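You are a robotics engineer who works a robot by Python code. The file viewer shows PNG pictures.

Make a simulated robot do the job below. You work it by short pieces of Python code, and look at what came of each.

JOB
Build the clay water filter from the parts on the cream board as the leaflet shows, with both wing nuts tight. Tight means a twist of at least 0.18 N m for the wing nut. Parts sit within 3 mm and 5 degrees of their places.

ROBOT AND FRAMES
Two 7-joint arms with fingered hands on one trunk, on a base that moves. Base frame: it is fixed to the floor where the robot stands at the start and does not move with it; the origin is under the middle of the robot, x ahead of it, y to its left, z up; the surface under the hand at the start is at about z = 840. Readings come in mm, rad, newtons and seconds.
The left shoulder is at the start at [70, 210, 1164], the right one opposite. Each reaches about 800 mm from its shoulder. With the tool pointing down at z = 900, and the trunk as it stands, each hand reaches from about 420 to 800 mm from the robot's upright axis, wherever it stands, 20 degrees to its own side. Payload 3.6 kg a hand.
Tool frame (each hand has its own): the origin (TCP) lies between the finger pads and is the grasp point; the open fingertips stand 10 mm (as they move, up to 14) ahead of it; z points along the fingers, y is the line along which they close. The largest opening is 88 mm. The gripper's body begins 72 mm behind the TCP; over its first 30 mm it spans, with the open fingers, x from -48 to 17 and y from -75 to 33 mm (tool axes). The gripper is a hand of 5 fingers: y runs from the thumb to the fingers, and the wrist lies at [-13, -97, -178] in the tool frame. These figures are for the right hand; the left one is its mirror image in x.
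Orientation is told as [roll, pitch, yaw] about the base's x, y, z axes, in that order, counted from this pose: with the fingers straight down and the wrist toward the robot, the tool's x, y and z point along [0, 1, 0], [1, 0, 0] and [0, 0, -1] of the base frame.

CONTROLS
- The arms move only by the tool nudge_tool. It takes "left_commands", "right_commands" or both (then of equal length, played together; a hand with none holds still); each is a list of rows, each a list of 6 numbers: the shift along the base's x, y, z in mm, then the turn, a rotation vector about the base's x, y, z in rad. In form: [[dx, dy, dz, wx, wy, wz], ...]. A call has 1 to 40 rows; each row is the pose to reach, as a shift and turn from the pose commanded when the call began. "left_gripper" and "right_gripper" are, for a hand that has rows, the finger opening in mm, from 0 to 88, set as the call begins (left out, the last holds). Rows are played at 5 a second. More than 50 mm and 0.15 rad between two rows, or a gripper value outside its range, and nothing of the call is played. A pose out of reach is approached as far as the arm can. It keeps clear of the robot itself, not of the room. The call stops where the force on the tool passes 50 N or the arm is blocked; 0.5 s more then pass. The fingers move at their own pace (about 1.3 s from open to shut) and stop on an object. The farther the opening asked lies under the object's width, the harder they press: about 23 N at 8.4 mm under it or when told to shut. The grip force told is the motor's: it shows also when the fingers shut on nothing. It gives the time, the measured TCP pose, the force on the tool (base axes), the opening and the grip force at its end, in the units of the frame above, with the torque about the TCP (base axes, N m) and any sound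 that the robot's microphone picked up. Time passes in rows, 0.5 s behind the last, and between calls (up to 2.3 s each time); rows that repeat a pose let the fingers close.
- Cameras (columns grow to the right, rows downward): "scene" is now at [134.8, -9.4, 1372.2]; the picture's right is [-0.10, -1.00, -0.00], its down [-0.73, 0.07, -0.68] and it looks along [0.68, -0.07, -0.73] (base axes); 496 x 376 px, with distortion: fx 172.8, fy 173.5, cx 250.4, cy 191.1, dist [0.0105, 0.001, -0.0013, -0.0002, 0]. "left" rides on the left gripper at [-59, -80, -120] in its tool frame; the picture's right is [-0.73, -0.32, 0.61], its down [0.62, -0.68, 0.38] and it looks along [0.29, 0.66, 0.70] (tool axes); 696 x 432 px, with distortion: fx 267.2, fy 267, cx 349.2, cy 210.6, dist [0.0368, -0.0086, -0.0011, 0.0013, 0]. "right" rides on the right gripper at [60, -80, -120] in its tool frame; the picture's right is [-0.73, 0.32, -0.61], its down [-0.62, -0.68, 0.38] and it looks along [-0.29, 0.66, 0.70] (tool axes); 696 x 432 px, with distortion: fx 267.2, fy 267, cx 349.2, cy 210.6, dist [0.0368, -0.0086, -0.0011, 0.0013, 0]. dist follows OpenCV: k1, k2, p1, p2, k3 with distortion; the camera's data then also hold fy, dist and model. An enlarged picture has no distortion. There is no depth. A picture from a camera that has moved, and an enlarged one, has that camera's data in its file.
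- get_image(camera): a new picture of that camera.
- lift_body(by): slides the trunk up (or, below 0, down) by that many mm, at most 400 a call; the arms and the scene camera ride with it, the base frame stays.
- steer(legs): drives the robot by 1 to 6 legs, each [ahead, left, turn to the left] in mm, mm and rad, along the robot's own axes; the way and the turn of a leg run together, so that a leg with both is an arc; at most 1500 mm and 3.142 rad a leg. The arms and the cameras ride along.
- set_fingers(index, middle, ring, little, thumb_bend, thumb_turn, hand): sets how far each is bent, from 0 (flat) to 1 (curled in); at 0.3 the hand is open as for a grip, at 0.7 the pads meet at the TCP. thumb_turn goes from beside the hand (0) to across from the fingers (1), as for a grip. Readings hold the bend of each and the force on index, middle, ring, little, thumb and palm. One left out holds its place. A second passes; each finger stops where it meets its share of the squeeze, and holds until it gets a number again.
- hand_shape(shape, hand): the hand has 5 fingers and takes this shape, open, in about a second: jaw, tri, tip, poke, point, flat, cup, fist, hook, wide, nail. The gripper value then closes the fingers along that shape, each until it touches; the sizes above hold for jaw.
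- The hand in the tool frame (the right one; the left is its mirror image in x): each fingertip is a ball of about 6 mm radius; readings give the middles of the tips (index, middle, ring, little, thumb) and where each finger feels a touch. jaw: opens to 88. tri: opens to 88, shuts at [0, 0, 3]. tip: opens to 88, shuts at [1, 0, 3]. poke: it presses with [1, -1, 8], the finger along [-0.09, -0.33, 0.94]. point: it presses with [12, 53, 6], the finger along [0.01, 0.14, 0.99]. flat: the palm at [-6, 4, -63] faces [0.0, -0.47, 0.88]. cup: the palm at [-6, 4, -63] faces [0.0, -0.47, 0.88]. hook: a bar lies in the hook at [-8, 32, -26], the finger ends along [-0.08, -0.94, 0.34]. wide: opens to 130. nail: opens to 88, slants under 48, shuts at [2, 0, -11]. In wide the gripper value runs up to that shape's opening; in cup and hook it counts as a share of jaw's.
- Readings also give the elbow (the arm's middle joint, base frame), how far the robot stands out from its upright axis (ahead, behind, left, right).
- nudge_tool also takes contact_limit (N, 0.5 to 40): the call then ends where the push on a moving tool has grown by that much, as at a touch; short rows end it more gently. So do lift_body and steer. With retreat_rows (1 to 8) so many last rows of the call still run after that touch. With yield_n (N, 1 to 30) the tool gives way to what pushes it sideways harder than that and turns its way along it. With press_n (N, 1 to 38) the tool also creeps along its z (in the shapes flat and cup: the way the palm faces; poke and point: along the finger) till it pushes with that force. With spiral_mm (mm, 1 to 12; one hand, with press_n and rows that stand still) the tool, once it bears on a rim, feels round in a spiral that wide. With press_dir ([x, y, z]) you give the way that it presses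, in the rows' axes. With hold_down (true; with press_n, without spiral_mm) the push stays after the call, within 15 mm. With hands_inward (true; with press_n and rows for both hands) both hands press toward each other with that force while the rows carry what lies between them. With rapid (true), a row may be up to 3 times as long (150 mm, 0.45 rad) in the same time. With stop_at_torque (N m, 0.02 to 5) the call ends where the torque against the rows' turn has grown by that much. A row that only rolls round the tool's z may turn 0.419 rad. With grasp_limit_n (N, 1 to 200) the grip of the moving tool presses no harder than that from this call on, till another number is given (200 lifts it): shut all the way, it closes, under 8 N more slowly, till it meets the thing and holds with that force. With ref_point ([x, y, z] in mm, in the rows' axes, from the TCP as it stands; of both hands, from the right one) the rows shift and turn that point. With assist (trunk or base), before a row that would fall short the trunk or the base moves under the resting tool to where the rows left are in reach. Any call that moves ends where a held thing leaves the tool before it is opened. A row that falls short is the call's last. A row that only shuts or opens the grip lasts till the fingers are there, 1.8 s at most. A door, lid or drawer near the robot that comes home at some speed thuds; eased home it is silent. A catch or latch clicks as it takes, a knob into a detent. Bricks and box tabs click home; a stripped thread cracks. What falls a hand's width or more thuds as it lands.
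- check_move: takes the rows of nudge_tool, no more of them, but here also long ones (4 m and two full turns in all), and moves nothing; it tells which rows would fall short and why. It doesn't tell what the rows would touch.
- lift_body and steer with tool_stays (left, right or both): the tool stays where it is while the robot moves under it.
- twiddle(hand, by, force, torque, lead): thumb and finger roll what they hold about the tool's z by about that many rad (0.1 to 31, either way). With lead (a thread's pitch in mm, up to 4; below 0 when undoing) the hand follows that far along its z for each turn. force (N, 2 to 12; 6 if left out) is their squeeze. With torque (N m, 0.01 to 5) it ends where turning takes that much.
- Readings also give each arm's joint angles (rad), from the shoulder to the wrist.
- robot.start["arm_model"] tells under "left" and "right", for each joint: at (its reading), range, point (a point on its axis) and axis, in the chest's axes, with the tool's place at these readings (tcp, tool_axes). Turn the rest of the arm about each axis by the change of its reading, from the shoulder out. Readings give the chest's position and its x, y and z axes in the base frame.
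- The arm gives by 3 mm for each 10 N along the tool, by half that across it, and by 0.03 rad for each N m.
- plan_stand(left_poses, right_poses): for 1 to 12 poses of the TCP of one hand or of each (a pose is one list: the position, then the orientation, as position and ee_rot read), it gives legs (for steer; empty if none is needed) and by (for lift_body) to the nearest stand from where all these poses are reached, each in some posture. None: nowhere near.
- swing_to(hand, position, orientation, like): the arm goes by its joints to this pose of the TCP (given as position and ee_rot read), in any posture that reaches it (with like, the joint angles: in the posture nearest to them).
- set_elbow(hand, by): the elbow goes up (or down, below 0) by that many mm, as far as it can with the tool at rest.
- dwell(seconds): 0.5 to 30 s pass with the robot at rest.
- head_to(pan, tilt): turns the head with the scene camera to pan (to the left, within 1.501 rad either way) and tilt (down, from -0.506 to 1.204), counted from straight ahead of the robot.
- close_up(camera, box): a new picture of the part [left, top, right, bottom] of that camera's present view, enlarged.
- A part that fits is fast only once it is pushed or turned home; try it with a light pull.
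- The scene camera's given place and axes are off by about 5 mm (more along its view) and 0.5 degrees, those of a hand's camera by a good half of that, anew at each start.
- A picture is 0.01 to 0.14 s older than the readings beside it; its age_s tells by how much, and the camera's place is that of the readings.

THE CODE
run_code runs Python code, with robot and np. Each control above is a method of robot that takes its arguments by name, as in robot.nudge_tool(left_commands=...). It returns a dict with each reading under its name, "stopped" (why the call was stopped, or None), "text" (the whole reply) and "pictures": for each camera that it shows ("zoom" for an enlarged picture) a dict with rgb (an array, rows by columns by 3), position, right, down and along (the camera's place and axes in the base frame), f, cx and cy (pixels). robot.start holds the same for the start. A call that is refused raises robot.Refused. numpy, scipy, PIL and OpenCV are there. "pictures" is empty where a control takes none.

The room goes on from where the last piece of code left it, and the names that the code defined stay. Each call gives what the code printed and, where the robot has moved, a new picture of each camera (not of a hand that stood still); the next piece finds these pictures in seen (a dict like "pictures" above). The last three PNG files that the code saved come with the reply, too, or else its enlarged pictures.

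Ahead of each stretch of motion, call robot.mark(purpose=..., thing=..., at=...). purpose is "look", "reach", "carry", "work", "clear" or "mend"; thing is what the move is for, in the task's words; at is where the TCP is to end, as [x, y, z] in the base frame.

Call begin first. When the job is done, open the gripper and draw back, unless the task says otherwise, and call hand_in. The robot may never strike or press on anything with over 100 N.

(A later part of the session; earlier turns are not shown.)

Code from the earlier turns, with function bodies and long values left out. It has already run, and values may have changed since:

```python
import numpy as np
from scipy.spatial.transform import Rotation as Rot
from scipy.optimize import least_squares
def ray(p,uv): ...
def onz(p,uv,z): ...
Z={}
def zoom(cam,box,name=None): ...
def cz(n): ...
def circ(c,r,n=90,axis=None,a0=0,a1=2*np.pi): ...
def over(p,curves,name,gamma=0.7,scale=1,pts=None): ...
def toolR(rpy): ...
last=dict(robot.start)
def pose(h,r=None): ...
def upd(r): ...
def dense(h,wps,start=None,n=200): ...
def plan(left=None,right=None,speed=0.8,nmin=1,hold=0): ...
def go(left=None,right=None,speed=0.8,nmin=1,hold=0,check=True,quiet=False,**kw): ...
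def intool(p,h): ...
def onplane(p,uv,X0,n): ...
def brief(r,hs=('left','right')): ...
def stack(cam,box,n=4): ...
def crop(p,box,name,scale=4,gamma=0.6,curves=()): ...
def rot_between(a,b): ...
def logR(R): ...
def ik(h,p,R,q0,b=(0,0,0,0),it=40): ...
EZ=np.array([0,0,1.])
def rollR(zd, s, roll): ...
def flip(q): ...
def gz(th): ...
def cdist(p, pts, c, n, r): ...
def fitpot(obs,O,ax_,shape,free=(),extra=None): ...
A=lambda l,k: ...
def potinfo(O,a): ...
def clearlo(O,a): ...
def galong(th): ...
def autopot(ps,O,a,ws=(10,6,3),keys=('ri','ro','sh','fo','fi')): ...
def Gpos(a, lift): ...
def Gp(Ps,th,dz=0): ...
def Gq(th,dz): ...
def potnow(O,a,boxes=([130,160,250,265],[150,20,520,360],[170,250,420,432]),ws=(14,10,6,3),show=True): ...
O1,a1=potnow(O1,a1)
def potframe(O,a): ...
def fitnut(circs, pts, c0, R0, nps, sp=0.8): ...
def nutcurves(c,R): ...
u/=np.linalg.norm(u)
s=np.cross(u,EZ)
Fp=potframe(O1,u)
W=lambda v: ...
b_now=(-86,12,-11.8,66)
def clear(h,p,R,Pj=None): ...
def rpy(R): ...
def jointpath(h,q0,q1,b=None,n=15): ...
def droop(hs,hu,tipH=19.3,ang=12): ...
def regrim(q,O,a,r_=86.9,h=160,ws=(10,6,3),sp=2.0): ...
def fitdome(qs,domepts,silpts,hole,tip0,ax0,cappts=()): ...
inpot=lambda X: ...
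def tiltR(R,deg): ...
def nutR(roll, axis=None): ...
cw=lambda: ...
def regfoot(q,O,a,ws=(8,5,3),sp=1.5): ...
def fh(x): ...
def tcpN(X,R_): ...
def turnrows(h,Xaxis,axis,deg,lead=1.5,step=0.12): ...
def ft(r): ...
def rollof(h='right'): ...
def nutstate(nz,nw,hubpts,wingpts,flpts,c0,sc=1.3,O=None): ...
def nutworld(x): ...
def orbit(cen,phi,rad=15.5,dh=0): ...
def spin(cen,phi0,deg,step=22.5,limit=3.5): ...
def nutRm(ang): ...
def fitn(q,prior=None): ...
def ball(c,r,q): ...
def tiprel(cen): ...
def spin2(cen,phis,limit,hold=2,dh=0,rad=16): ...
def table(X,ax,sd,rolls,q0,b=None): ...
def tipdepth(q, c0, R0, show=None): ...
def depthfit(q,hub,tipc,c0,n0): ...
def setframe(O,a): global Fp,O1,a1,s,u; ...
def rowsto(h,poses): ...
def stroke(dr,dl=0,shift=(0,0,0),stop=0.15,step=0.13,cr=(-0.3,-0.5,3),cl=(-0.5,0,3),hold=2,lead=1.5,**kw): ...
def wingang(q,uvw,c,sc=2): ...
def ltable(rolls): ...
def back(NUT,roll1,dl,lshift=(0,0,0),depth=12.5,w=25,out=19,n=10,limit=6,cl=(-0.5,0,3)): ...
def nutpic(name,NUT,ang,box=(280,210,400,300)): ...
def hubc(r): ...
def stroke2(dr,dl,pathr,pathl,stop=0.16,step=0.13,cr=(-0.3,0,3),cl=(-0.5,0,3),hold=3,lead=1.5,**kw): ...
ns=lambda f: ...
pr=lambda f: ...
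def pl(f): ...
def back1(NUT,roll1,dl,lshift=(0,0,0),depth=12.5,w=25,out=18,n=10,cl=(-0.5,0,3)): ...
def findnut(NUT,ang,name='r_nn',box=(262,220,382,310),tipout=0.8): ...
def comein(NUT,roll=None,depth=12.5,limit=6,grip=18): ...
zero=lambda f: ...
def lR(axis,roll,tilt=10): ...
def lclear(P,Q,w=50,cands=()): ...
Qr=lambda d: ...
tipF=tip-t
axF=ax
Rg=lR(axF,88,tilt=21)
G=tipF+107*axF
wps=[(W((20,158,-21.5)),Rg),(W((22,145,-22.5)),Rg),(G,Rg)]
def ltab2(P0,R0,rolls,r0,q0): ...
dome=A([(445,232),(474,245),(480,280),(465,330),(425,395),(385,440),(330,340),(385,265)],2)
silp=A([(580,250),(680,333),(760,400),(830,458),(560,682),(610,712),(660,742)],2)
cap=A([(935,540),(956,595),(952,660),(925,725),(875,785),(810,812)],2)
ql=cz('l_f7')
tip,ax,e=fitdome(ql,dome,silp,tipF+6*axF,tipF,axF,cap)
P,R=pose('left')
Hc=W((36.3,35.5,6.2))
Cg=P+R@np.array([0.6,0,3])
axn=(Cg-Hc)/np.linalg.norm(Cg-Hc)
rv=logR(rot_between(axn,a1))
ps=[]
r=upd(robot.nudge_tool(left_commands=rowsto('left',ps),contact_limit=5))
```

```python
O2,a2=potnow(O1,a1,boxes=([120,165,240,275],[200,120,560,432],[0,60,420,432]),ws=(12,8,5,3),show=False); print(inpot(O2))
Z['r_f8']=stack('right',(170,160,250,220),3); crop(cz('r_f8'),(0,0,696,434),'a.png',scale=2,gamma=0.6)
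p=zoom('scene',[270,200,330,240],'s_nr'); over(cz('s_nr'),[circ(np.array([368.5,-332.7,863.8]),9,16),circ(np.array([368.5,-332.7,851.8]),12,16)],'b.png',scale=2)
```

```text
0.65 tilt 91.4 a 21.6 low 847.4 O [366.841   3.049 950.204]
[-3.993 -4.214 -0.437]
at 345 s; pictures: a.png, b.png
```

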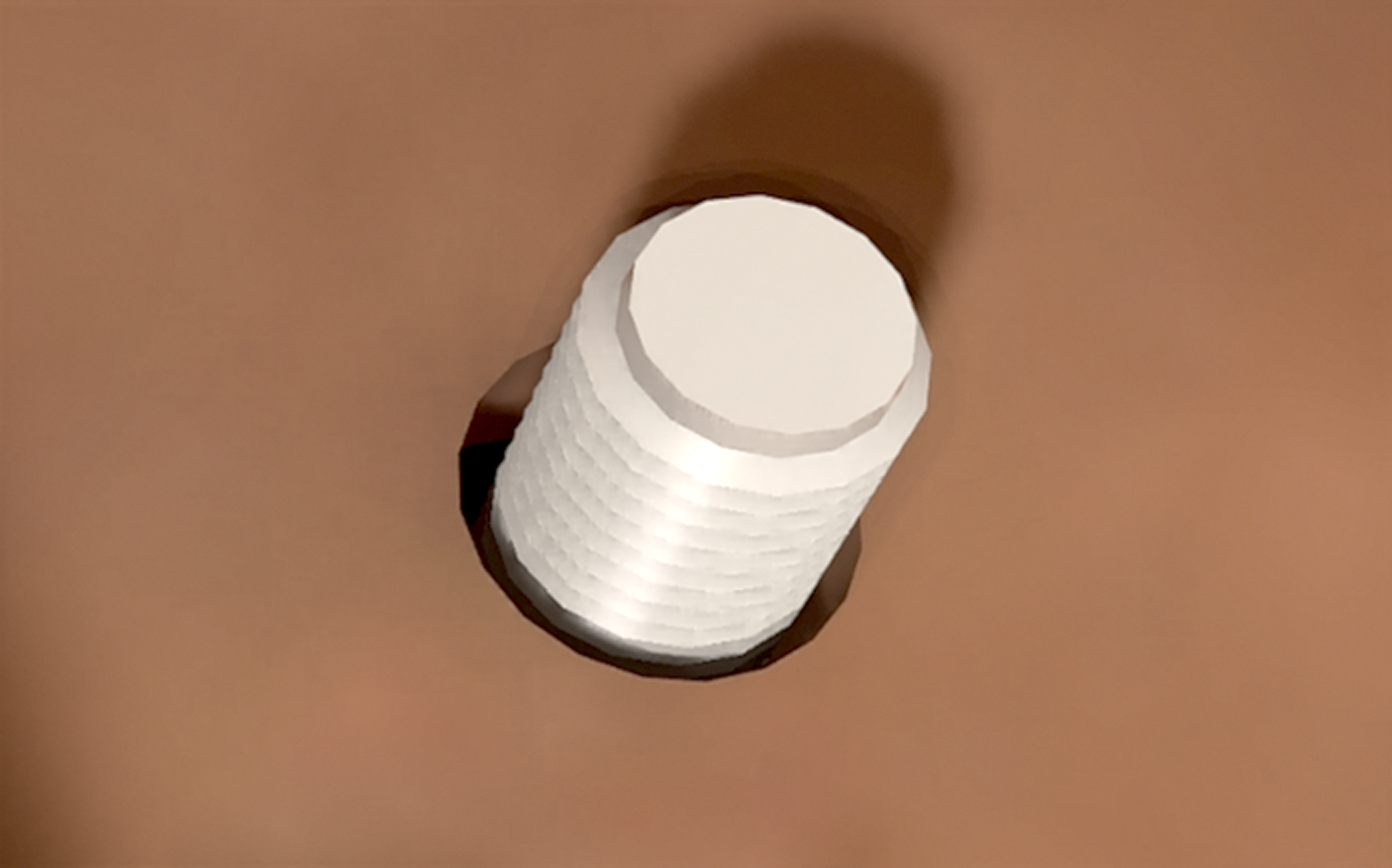

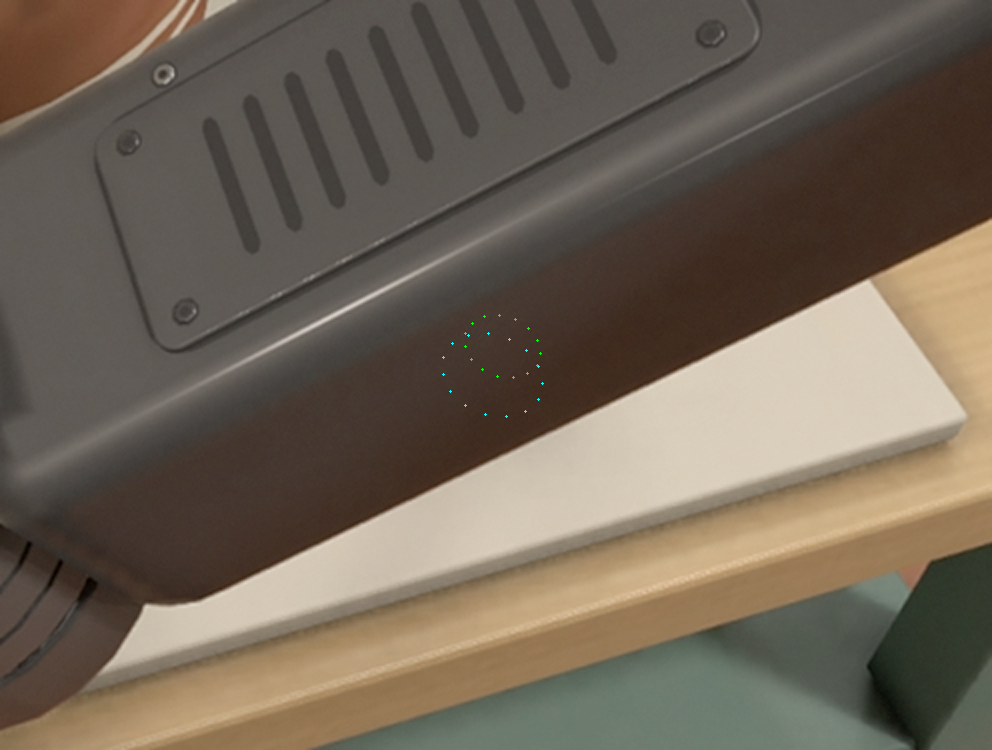

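```python
setframe(O2,a2); a1=u.copy()
qr=cz('r_f8'); t=regfoot(cz('r_t'),O1,a2); print(t@Fp)
HF=onplane(qr,np.array([660,505])/2,W((0,29.6,0)),u)[0]; print('hole',inpot(HF),[inpot(onplane(qr,np.array([772,313])/2,W((0,h_,0)),u)[0]) for h_ in (13,14.5,16)])
P,R=pose('left'); Cg=P+R@np.array([0.6,0,3]); print('grip',inpot(Cg),'right',inpot(pose('right')[0]))
axn=(Cg-HF)/np.linalg.norm(Cg-HF); print(axn@Fp,(R@np.array([0.029,0.36,-0.933]))@Fp)
# right path to nut R
NR=np.array([368.5,-332.7,863.8]); Rp=toolR([0,0,0]) 
Pr,Rr=pose('right')
Rm=Rot.from_rotvec(0.55*logR(Rp@Rr.T)).as_matrix()@Rr
wr=[(Pr-28*u,Rr),(Pr-62*u-22*s+12*EZ,Rot.from_rotvec(0.12*logR(Rp@Rr.T)).as_matrix()@Rr),(np.array([292,-175,985.]),Rm),(np.array([352,-322,935.]),Rp),(NR+[0,0,34],Rp)]
D_=dense('right',wr); q_=np.array(last['right_joint angles'])
for i in list(range(0,200,15))+[199]:
    Q=D_[2][i].as_matrix(); q_,err,mg,j,Pj=ik('right',D_[1][i],Q,q_,b_now); print(D_[1][i].round(),round(err,1),round(mg,2),j,np.round(clear('right',D_[1][i],Q,Pj)),q_.round(2))
```

```text
[-0.024 -0.51  -0.201]
hole [36.924 29.6    5.763] [array([37.924, 13.   ,  7.456]), array([37.979, 14.5  ,  6.554]), array([38.034, 16.   ,  5.651])]
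grip [ 29.968 123.625   6.523] right [-36.48   17.532  -8.404]
[-0.074  0.997  0.008] [-0.085  0.997 -0.014]
[339.  33. 942.] 0.0 0.25 2 [ 26.  52. 111.] [ 1.64  0.33 -2.32  1.9   2.41  0.1   2.23]
[314.  -4. 945.] 0.0 0.17 2 [ 38.  57. 108.] [ 1.72  0.43 -2.4   2.02  2.44  0.09  2.07]
[296. -19. 954.] 0.0 0.07 2 [ 62.  71. 108.] [ 1.87  0.39 -2.5   2.1   2.52  0.09  1.91]
[294. -43. 962.] 0.0 -0.0 2 [76. 82. 92.] [ 1.98  0.38 -2.57  2.12  2.45  0.03  1.87]
[293. -73. 970.] 0.0 0.37 3 [73. 94. 81.] [ 1.65  0.76 -2.07  2.14  1.47 -0.57  2.43]
[ 293. -107.  977.] 0.0 0.36 3 [ 61. 106.  73.] [ 1.62  0.86 -1.96  2.16  1.47 -0.74  2.21]
[ 292. -140.  983.] 0.0 0.34 3 [ 55. 117.  69.] [ 1.65  0.93 -1.95  2.17  1.46 -0.84  2.03]
[ 292. -171.  985.] 0.0 0.33 3 [ 54. 125.  75.] [ 1.7   0.98 -1.97  2.19  1.41 -0.9   1.87]
[ 294. -200.  984.] 0.0 0.32 3 [ 54. 130.  83.] [ 1.74  1.03 -2.    2.2   1.34 -0.93  1.72]
[ 301. -230.  980.] 0.0 0.32 3 [ 53. 132.  92.] [ 1.75  1.07 -2.01  2.19  1.26 -0.95  1.56]
[ 312. -259.  972.] 0.0 0.35 3 [ 52. 130. 101.] [ 1.72  1.1  -2.    2.17  1.15 -0.95  1.4 ]
[ 326. -286.  961.] 0.0 0.38 3 [ 53. 119. 109.] [ 1.66  1.13 -1.97  2.13  1.02 -0.92  1.25]
[ 342. -310.  946.] 0.0 0.43 3 [ 54. 103. 117.] [ 1.58  1.14 -1.94  2.09  0.87 -0.87  1.13]
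[ 361. -329.  915.] 0.0 0.53 3 [ 54.  72. 121.] [ 1.46  1.11 -1.9   1.98  0.75 -0.78  1.05]
[ 368. -333.  898.] 0.0 0.6 3 [ 53.  54. 122.] [ 1.39  1.08 -1.87  1.92  0.73 -0.75  1.04]
at 345 s; pictures: none, as the robot has not moved
```

```python
Hc=HF+6*u; axm=Fp@np.array([-0.078,0.997,-0.002]); axm/=np.linalg.norm(axm); Q=rot_between(axm,u)
wl=[(Hc+Q@(P-Hc)+0.3*u,Q@R)]
c=plan(wl,wr,0.85); print(len(c['right_commands'])); print(robot.check_move(**c)['text'])
```

```text
22
right hand would fall short: row 6, 7, 8, 9 (row 6: joint 3, 5 at its end (1 is at the shoulder); short by 11.0 mm and 0.07 rad; another posture of the arm reaches the last pose; with assist the robot looks for a place from which the rows are in reach)
left fingertips at the last pose, as now bent (base frame): [[458.0, 108.0, 929.0], [445.0, 115.0, 928.0], [447.0, 161.0, 978.0], [439.0, 168.0, 980.0], [440.0, 95.0, 983.0]]
right fingertips at the last pose, as now bent (base frame): [[377.0, -325.0, 895.0], [379.0, -340.0, 895.0], [366.0, -353.0, 953.0], [365.0, -363.0, 957.0], [357.0, -334.0, 896.0]]
at 345 s; pictures: scene
```

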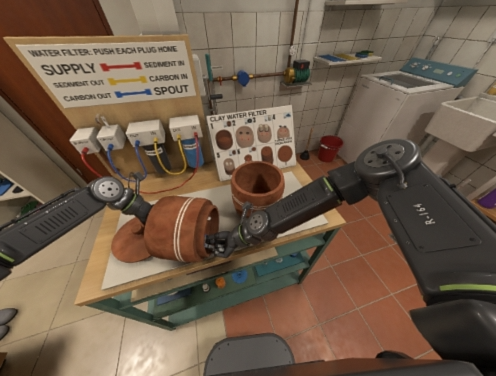

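```python
def rv_(v,d): return Rot.from_rotvec(np.array(v,float)*np.radians(d)).as_matrix()
def trypath(wr,speed=0.85,show=False):
    c=plan(None,wr,speed); t=robot.check_move(**c)['text'].split('\n')[0]
    D_=dense('right',wr); q_=np.array(last['right_joint angles']); cl=[]
    for i in list(range(0,200,8))+[199]:
        Q=D_[2][i].as_matrix(); q_,err,mg,j,Pj=ik('right',D_[1][i],Q,q_,b_now); cl.append(clear('right',D_[1][i],Q,Pj))
    print(len(c['right_commands']),np.min(cl,0).round(),t[:150])
for dr,pit,ds in ((10,10,-15),(15,15,-20),(10,25,-15),(20,10,-25),(0,25,-10),(-30,20,-10)):
    R2=rv_(s,-pit)@rv_(u,dr)@Rr; Rm=Rot.from_rotvec(0.5*logR(Rp@R2.T)).as_matrix()@R2
    wr=[(Pr-26*u,Rr),(Pr-62*u+ds*s+10*EZ,R2),(np.array([296,-175,985.]),Rm),(np.array([352,-322,935.]),Rp),(NR+[0,0,34],Rp)]
    print(dr,pit,ds,end=' '); trypath(wr)
```

```text
10 10 -15 25 [25. 52. 66.] every row is in reach
15 15 -20 26 [25. 52. 68.] every row is in reach
10 25 -15 26 [26. 52. 72.] every row is in reach
20 10 -25 27 [24. 52. 66.] every row is in reach
0 25 -10 24 [26. 52. 73.] right hand would fall short: row 5, 6, 7, 8, 9, 10 (row 5: joint 3, 5 at its end (1 is at the shoulder); short by 11.0 mm and 0.122 rad; another postu
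-30 20 -10 23 [26. 52. 75.] right hand would fall short: row 5, 6, 7, 8, 9, 10, 11, 12, 13, 14, 15, 16, 17, 18, 19, 20, 21, 22, 23 (row 5: joint 3, 5 at its end (1 is at the shou
at 345 s; pictures: scene
```

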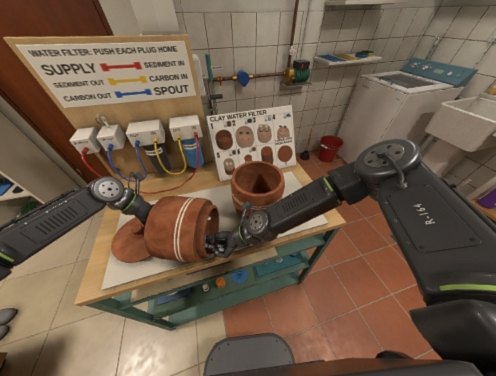

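```python
R2=rv_(s,-10)@rv_(u,10)@Rr; Rm=Rot.from_rotvec(0.5*logR(Rp@R2.T)).as_matrix()@R2
wr=[(Pr-26*u,Rr),(Pr-62*u-15*s+10*EZ,R2),(np.array([296,-175,985.]),Rm),(np.array([352,-322,935.]),Rp),(NR+[0,0,34],Rp)]
c=plan(wl,wr,0.9)
c['right_commands']=[[0]*6]+c['right_commands']; c['left_commands']=[[0]*6]+c['left_commands']
print(robot.check_move(**c)['text'].split('\n')[0])
robot.mark(purpose='reach',thing='wing nut',at=[float(x) for x in NR])
r=upd(robot.nudge_tool(**c,right_gripper=34)); brief(r); ft(r)
Z['r_nr']=stack('right',(255,225,375,315),3); Z['s_nr']=stack('scene',(275,200,335,240),3)
crop(cz('r_nr'),(0,0,696,434),'a.png',scale=2,gamma=0.7,curves=nutcurves(NR-[0,0,12],np.array([[0,-1,0],[1,0,0],[0,0,1.]])))
over(cz('s_nr'),[circ(np.array([368.5,-332.7,863.8]),9,16),circ(np.array([368.5,-332.7,851.8]),12,16)],'b.png',scale=2)
```

```text
every row is in reach
left pos [447.2, 106.1, 957.7] rpy [-8.4 69.7 59.4] F [-0.1, -0.5, -2.0] M [0.09, -0.06, 0.0] w 39.2 g 23.1 ff [9.8, 12.6, 0.1, 0.0, 19.5, 0.1]
right pos [369.0, -333.3, 898.5] rpy [-0.3  0.4 -0.1] F [0.8, 0.3, 0.4] M [-0.02, -0.01, -0.02] w 35.8 g 0.0 ff [0.0, 0.0, 0.0, 0.0, 0.1, 0.1]
  | left_touch: [[-6.2, 24.9, 3.9], [5.0, 25.9, 3.2], -, -, [-0.4, -26.0, 4.0]]
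left F(s,u,up) [ 0.1 -0.5 -2. ] M [ 0.11 -0.02  0.  ]  right F(s,u,up) [0.6 0.6 0.4] M [-0.01 -0.02 -0.02]
at 352 s; pictures: scene, right, left, a.png, b.png
```

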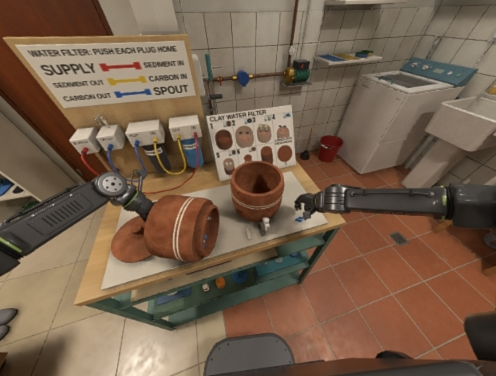

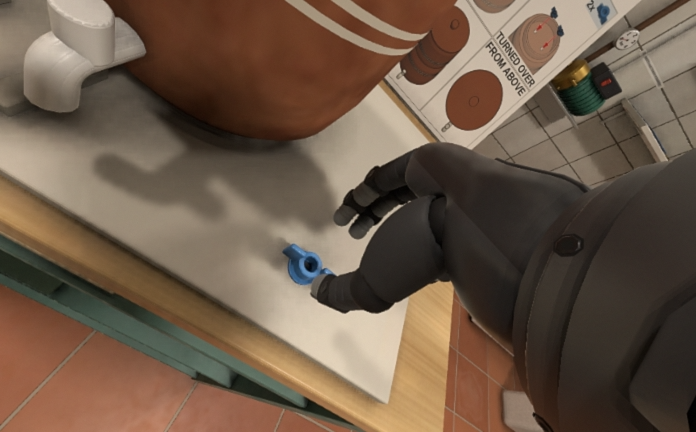

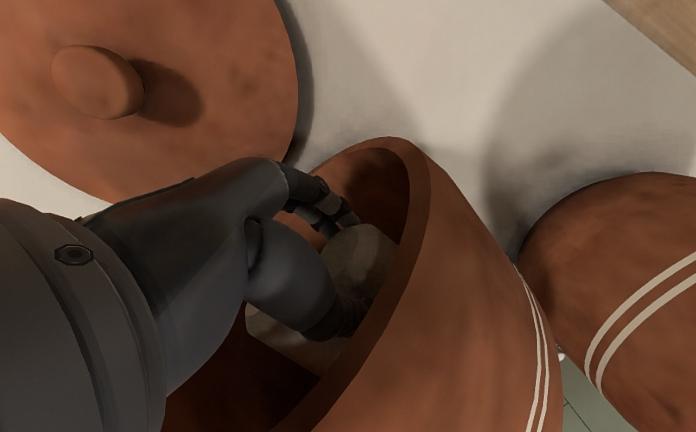

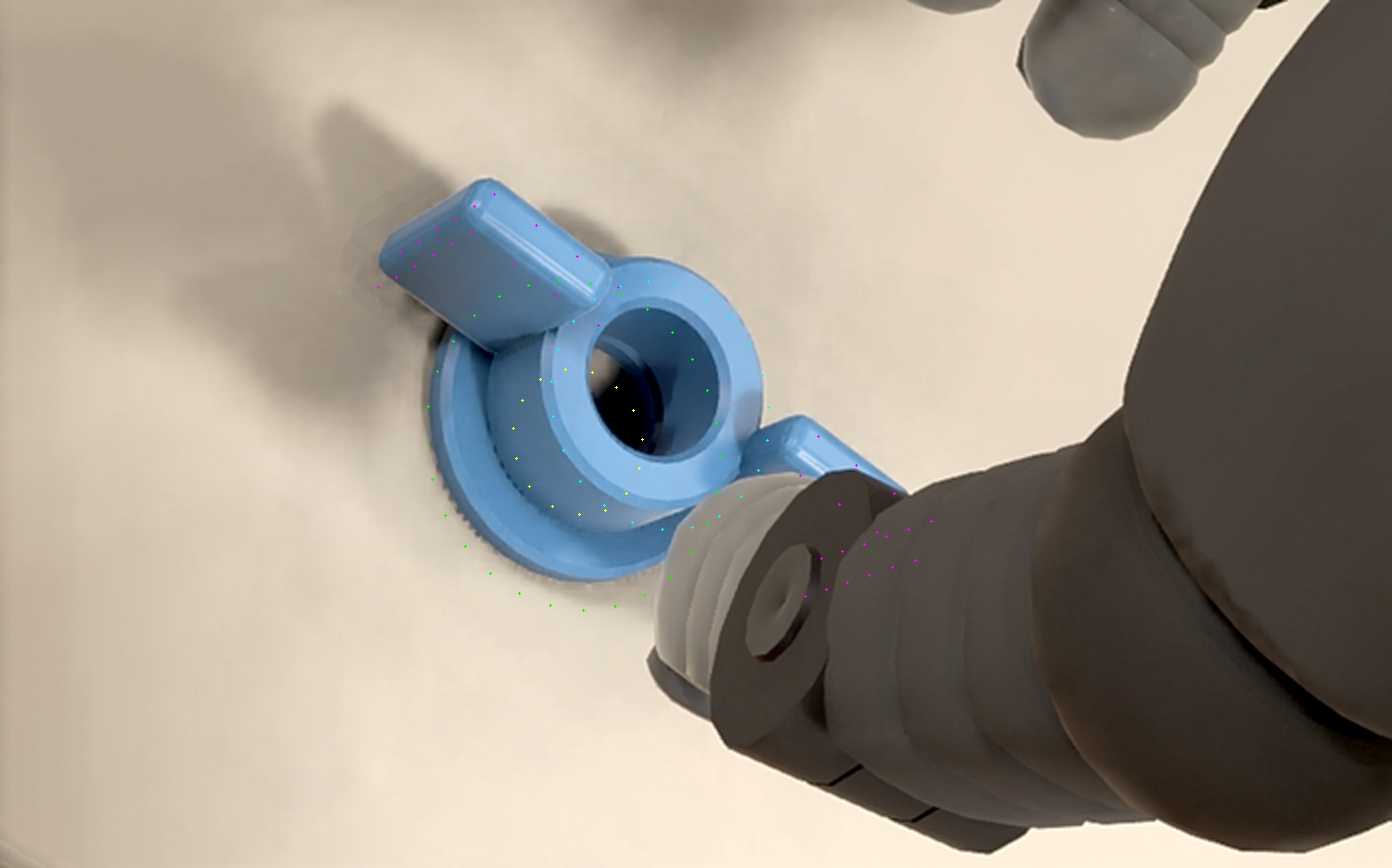

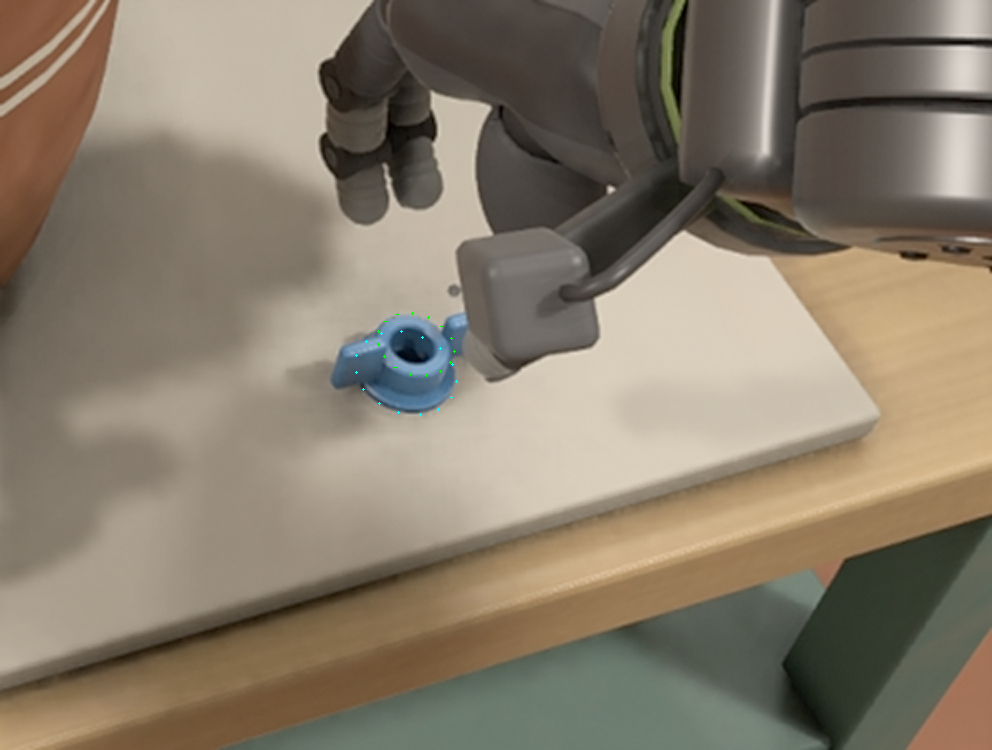

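```python
q=cz('r_nr'); X=onz(q,np.array([653,385])/2,863.5); print(X, onz(q,np.array([484,198])/2,869.4), onz(cz('s_nr'),np.array([412,345])/2,863.5))
X=np.ravel(X); G=np.array([0.75*X[0]+0.25*368.8,0.75*X[1]+0.25*-332.5+0.3,863.9])
r=go(right=[(G+[0,0,16],Rp),(G,Rp)],speed=0.45,hold=1,right_gripper=23,contact_limit=4)
Z['r_nr2']=stack('right',(280,210,400,300),2); crop(cz('r_nr2'),(0,0,696,434),'a.png',scale=2,gamma=0.7); print(last['right_fingertips'])
```

```text
[ 369.343 -331.61   863.5  ] [ 369.813 -312.806  869.4  ] [ 368.433 -331.988  863.5  ]
3 rows
right pos [369.2, -330.9, 862.9] rpy [ 0.1 -0.3  0. ] F [1.3, -0.6, 0.0] M [0.02, 0.0, 0.0] w 22.3 g 0.1 ff [0.1, 0.1, 0.1, 0.0, 0.1, 0.0]
[[6.8, 17.1, 3.7], [-7.2, 16.8, 2.4], [-21.0, -6.4, -45.6], [-29.9, -7.2, -51.6], [0.3, -17.8, 2.4]]
at 354 s; pictures: scene, right, a.png
```

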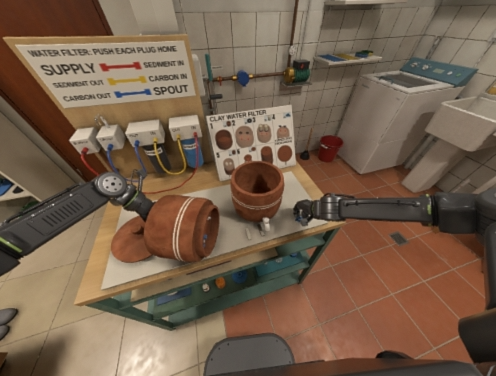

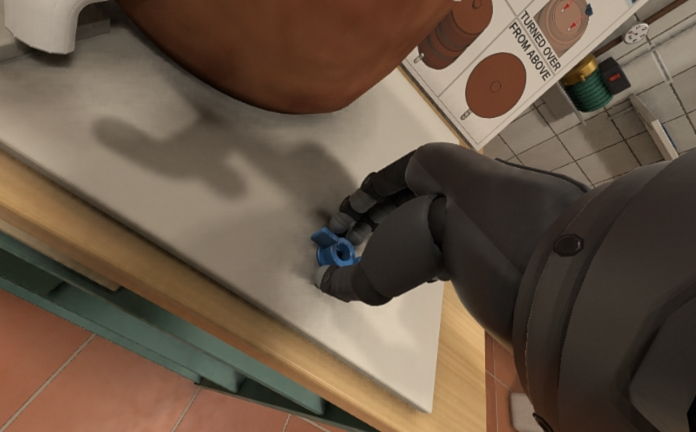

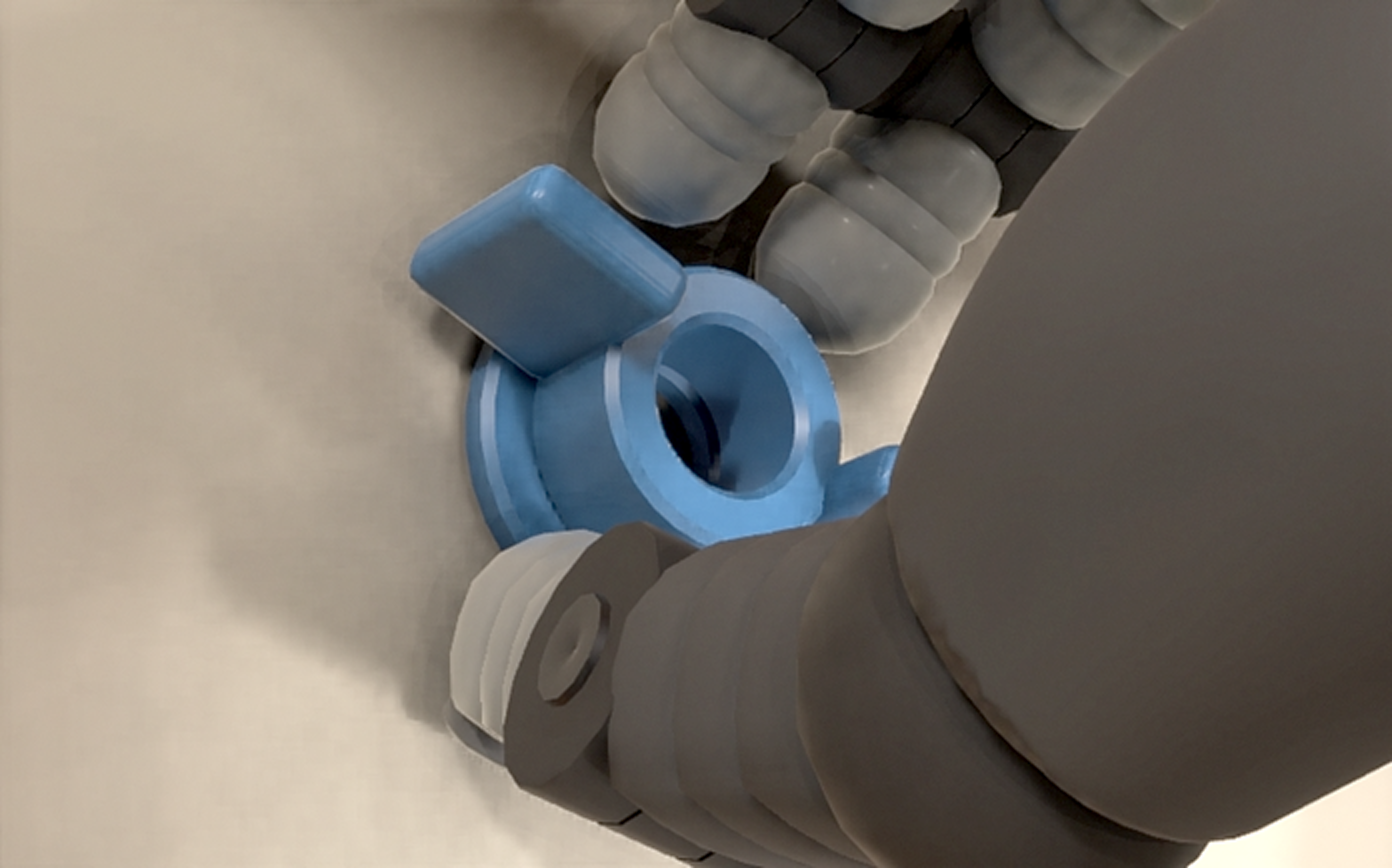

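```python
q=cz('r_nr2'); P,R=pose('right'); X=np.ravel(onz(q,np.array([731,405])/2,863.5)); d=R.T@(X-P); print(d)
dv=R@np.array([d[0]-0.0,d[1]-0.0,0]); dv*=0.7
robot.mark(purpose='reach',thing='wing nut',at=[float(x) for x in P])
r=upd(robot.nudge_tool(right_commands=[list(dv)+[0,0,0]]*3,right_gripper=0,grasp_limit_n=14)); brief(r,['right']); print(r['right_fingertips'])
Z['r_nr3']=stack('right',(280,210,400,300),2); crop(cz('r_nr3'),(0,0,696,434),'a.png',scale=2,gamma=0.7)
```

```text
[-0.9    0.851 -0.598]
right pos [370.1, -332.3, 864.2] rpy [ 0.1 -0.3  0. ] F [-0.7, 0.2, 2.2] M [0.0, -0.01, -0.01] w 9.3 g 10.9 ff [5.2, 7.7, 0.0, 0.0, 10.2, 0.0]
  | right_touch: [[4.1, 6.1, 3.9], [-4.5, 9.9, 9.4], -, -, [-1.0, -7.6, 3.0]]
[[6.3, 7.3, 3.1], [-6.5, 13.8, 4.2], [-20.8, -6.1, -54.1], [-29.4, -6.2, -57.9], [-0.6, -11.4, 1.9]]
at 356 s; pictures: scene, right, a.png
```

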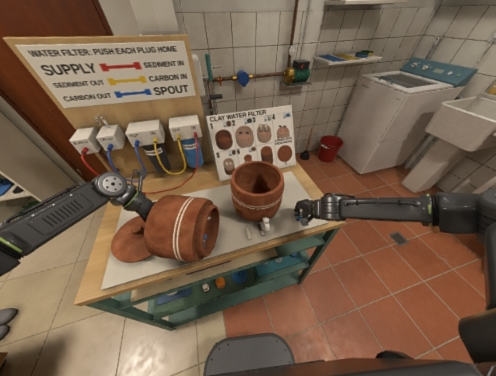

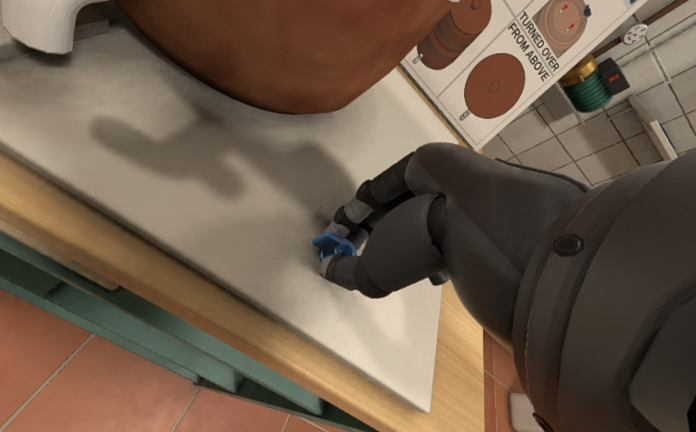

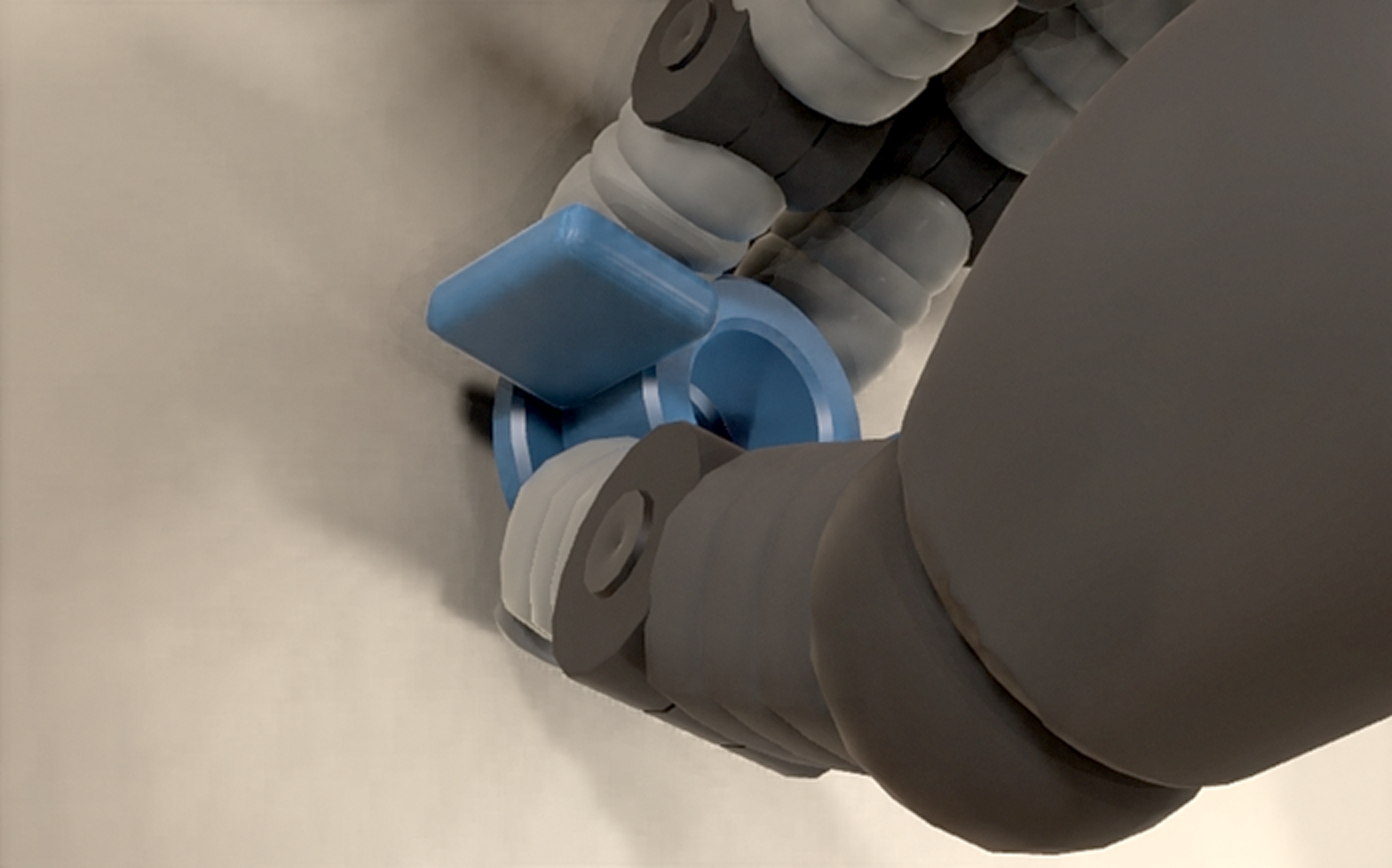

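```python
P,R=pose('right')
robot.mark(purpose='carry',thing='wing nut',at=[float(x) for x in HF-16*u])
r=go(right=[(P+[-2,2,28],R)],speed=0.25,grasp_limit_n=18); print(r['right_fingertips'])
Z['r_nr4']=stack('right',(280,210,400,300),3); crop(cz('r_nr4'),(0,0,696,434),'a.png',scale=2,gamma=0.7)
Z['s_nr4']=stack('scene',(275,190,335,235),3); crop(cz('s_nr4'),(0,0,496,376),'b.png',scale=2,gamma=0.7)
```

```text
4 rows
right pos [367.9, -329.3, 892.9] rpy [ 0.1 -0.3  0. ] F [-0.8, -0.4, -0.5] M [0.0, 0.01, 0.0] w 5.9 g 15.9 ff [7.3, 13.5, 0.0, 0.0, 16.8, 0.0]
  | right_touch: [[5.8, 3.8, 2.7], [-7.7, 5.6, 4.1], -, -, [3.5, -6.9, 3.1]]
[[6.1, 6.4, 2.5], [-9.9, 8.0, 1.8], [-20.7, -3.8, -55.3], [-30.9, -5.6, -58.7], [5.6, -9.5, 2.2]]
at 358 s; pictures: scene, right, a.png, b.png
```

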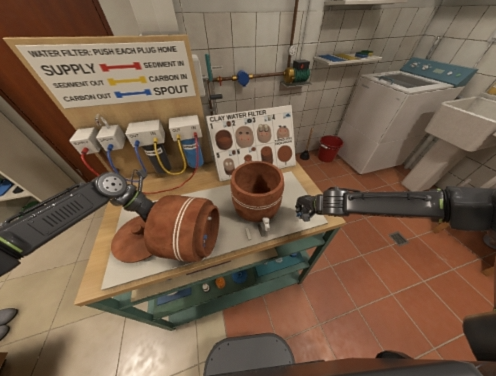

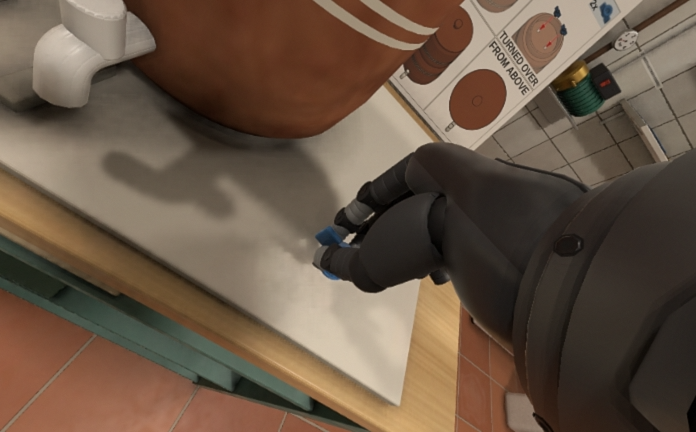

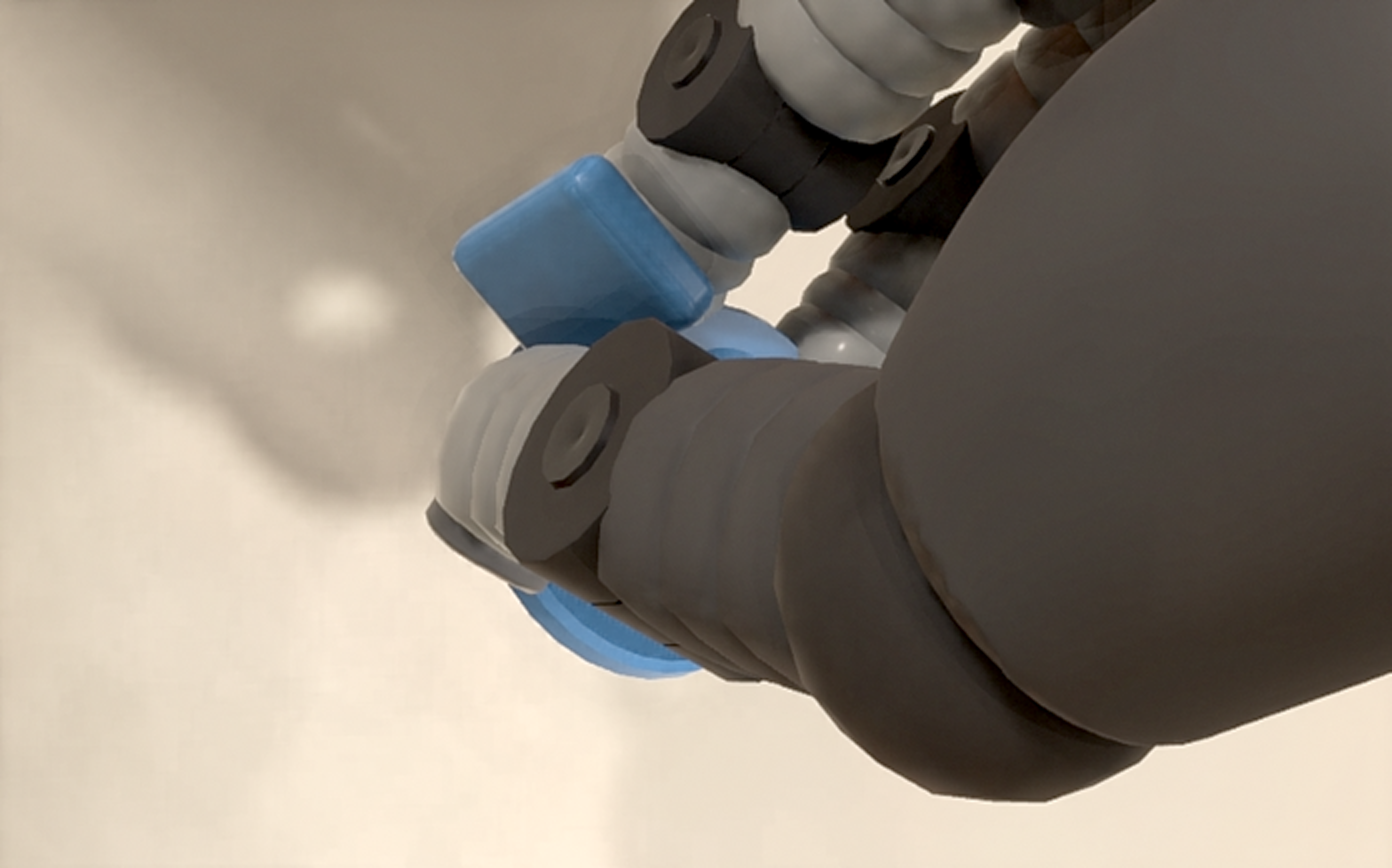

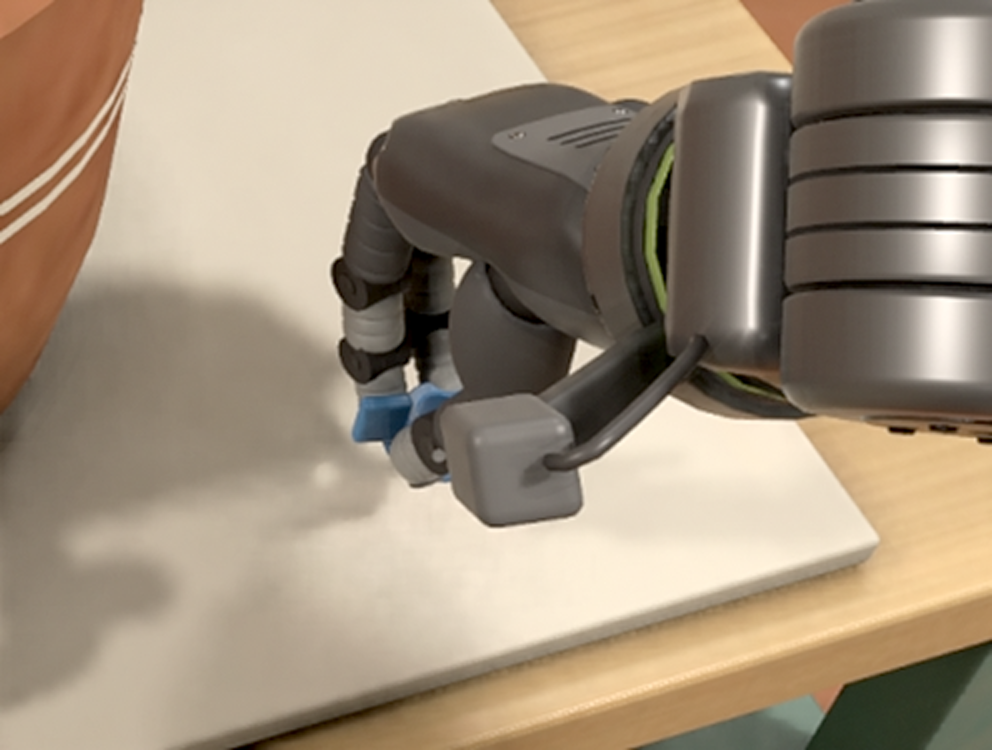

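```python
def nutinhand(name,wing,flange,hubtop=(),c0=(-4,-2,12),touch=None):
    q=intool(Z[name],'right'); R0=np.array([[1,0,0],[0,-1,0],[0,0,-1.]])
    def f(x):
        c=x[:3]; R=Rot.from_rotvec(x[3:6]).as_matrix()@R0; res=[cdist(q,A(flange,2),c+0.5*R[:,2],R[:,2],11.9)/0.25]
        if len(hubtop): res.append(cdist(q,A(hubtop,2),c+11.7*R[:,2],R[:,2],8.85)/0.3)
        for uv,X in zip(wing,((19,0.6,17.6),(19,0.6,4.9),(8.6,0.6,17.6))):
            o,d=ray(q,np.array(uv)/2); res.append(np.cross(d,c+R@np.array(X)-o)/0.4)
        for T_ in touch or []:
            v=R.T@(np.array(T_)-c); res.append([(np.hypot(v[0],v[1])-8.8)/0.8])
        res.append((x[:3]-c0)/4); res.append(x[3:]/0.3)
        return np.concatenate(res)
    r=least_squares(f,np.r_[c0,0,0,0],x_scale=[1,1,1,.05,.05,.05]); c=r.x[:3]; R=Rot.from_rotvec(r.x[3:6]).as_matrix()@R0
    print('nut in tool',c.round(1),'axis',(-R[:,2]).round(3),'wing',R[:,0].round(2),'rms',np.sqrt(np.mean(r.fun**2)).round(2))
    crop(q,(0,0,696,434),'a.png',scale=2,gamma=0.7,curves=nutcurves(c,R)); return c,R
cN,RN=nutinhand('r_nr4',[(587,172),(467,255),(697,297)],[(514,590),(545,628),(590,662),(640,677),(690,673)],[(725,307),(765,320),(795,345)],touch=[last['right_touch'][1],last['right_touch'][4]])
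table(HF-3*u,u,s,[-60,-50,-40,-20,40,60,70,75,80,85],[1.2,.45,-2,1.94,2.56,.84,.66])
```

```text
nut in tool [-3.7 -2.1 10.6] axis [-0.003 -0.087  0.996] wing [0.97 0.22 0.02] rms 0.41
-60 0.0 0.46 5 [ 24. -28.   9.] [ 0.67  0.34 -1.42  1.25  0.75  0.96  0.67]
-50 0.0 0.5 5 [ 27. -15.  22.] [ 0.72  0.38 -1.54  1.34  1.01  0.91  0.63]
-40 0.0 0.52 5 [31.  2. 34.] [ 0.79  0.41 -1.65  1.43  1.26  0.9   0.59]
-20 0.0 0.55 5 [37. 34. 58.] [ 0.91  0.45 -1.8   1.6   1.7   0.86  0.56]
40 0.0 0.19 4 [42. 56. 84.] [ 1.49  0.38 -2.25  1.88  2.67  0.7   1.12]
60 0.0 0.18 2 [38. 61. 87.] [ 1.68  0.29 -2.39  1.87  2.68  0.49  1.6 ]
70 0.0 0.18 2 [25. 65. 87.] [ 1.7   0.3  -2.39  1.84  2.62  0.34  1.82]
75 0.0 0.19 2 [19. 65. 87.] [ 1.7   0.31 -2.37  1.82  2.56  0.26  1.94]
80 0.0 0.22 2 [14. 66. 86.] [ 1.69  0.33 -2.34  1.8   2.48  0.17  2.07]
85 0.0 0.28 2 [ 9. 66. 86.] [ 1.66  0.36 -2.29  1.77  2.36  0.07  2.23]
at 358 s; pictures: a.png
```

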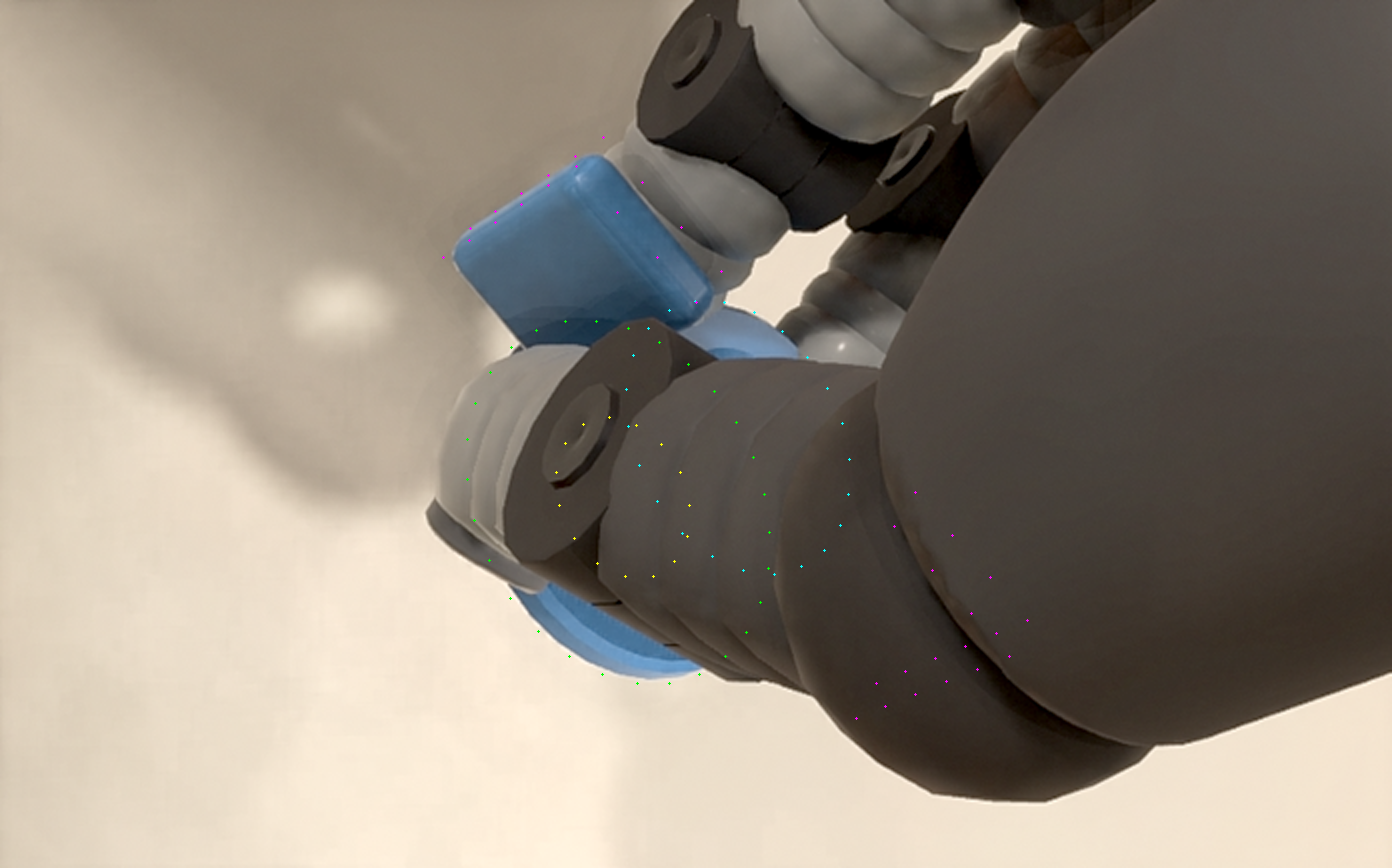

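```python
def nutpose(X,roll,axis=None):
    R=rollR(u if axis is None else axis,s,roll)@rot_between(-RN[:,2],[0,0,1]); return X-R@cN,R
Pr,Rr=pose('right')
def qtrace(wr):
    D_=dense('right',wr); q_=np.array(last['right_joint angles'])
    for i in list(range(0,200,20))+[199]:
        Q=D_[2][i].as_matrix(); q_,err,mg,j,Pj=ik('right',D_[1][i],Q,q_,b_now); print('  ',D_[1][i].round(),round(err,1),round(mg,2),j,np.round(clear('right',D_[1][i],Q,Pj)),q_.round(2))
for roll in (-25,0,30):
    p1,R1=nutpose(HF-40*u,roll); mid=lambda f:Rot.from_rotvec(f*logR(R1@Rr.T)).as_matrix()@Rr
    wr=[(np.array([335,-290,950.]),mid(.15)),(np.array([305,-180,985.]),mid(.5)),(np.array([345,-85,975.]),mid(.88)),(p1,R1)]
    print(roll,end=' '); trypath(wr)
    if roll==-25: qtrace(wr)
```

```text
-25 16 [22. 34. 41.] every row is in reach
   [ 368. -329.  893.] 0.0 0.6 3 [ 51.  49. 118.] [ 1.44  1.07 -1.95  1.92  0.69 -0.72  1.11]
   [ 343. -303.  937.] 0.0 0.41 3 [ 52.  93. 109.] [ 1.43  1.21 -1.86  2.11  0.7  -0.69  1.16]
   [ 328. -274.  959.] 0.0 0.3 3 [ 51. 113. 104.] [ 1.36  1.28 -1.79  2.21  0.62 -0.6   1.3 ]
   [ 316. -241.  973.] 0.0 0.22 3 [ 51. 125.  98.] [ 1.25  1.31 -1.71  2.29  0.42 -0.52  1.53]
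   [ 308. -207.  982.] 0.0 0.17 3 [ 54. 133.  97.] [ 1.08  1.3  -1.61  2.34  0.11 -0.47  1.84]
   [ 305. -177.  985.] 0.0 0.17 3 [ 56. 133.  90.] [ 0.85  1.25 -1.46  2.35 -0.24 -0.44  2.17]
   [ 309. -151.  984.] 0.0 0.22 3 [ 52. 128.  75.] [ 0.54  1.15 -1.21  2.29 -0.54 -0.39  2.4 ]
   [ 320. -128.  981.] 0.0 0.31 3 [ 45. 119.  60.] [ 0.19  0.95 -0.86  2.2  -0.68 -0.25  2.41]
   [ 335. -103.  978.] 0.0 0.44 3 [ 37. 101.  48.] [-0.    0.66 -0.64  2.08 -0.77 -0.05  2.36]
   [355. -70. 972.] 0.0 0.6 3 [30. 75. 43.] [-0.07  0.35 -0.51  1.91 -0.81  0.18  2.26]
   [393. -30. 960.] 0.0 0.48 1 [22. 34. 48.] [-0.02  0.08 -0.45  1.64 -0.68  0.37  2.03]
0 16 [29. 49. 43.] every row is in reach
30 17 [26. 49. 51.] every row is in reach
at 358 s; pictures: scene
```

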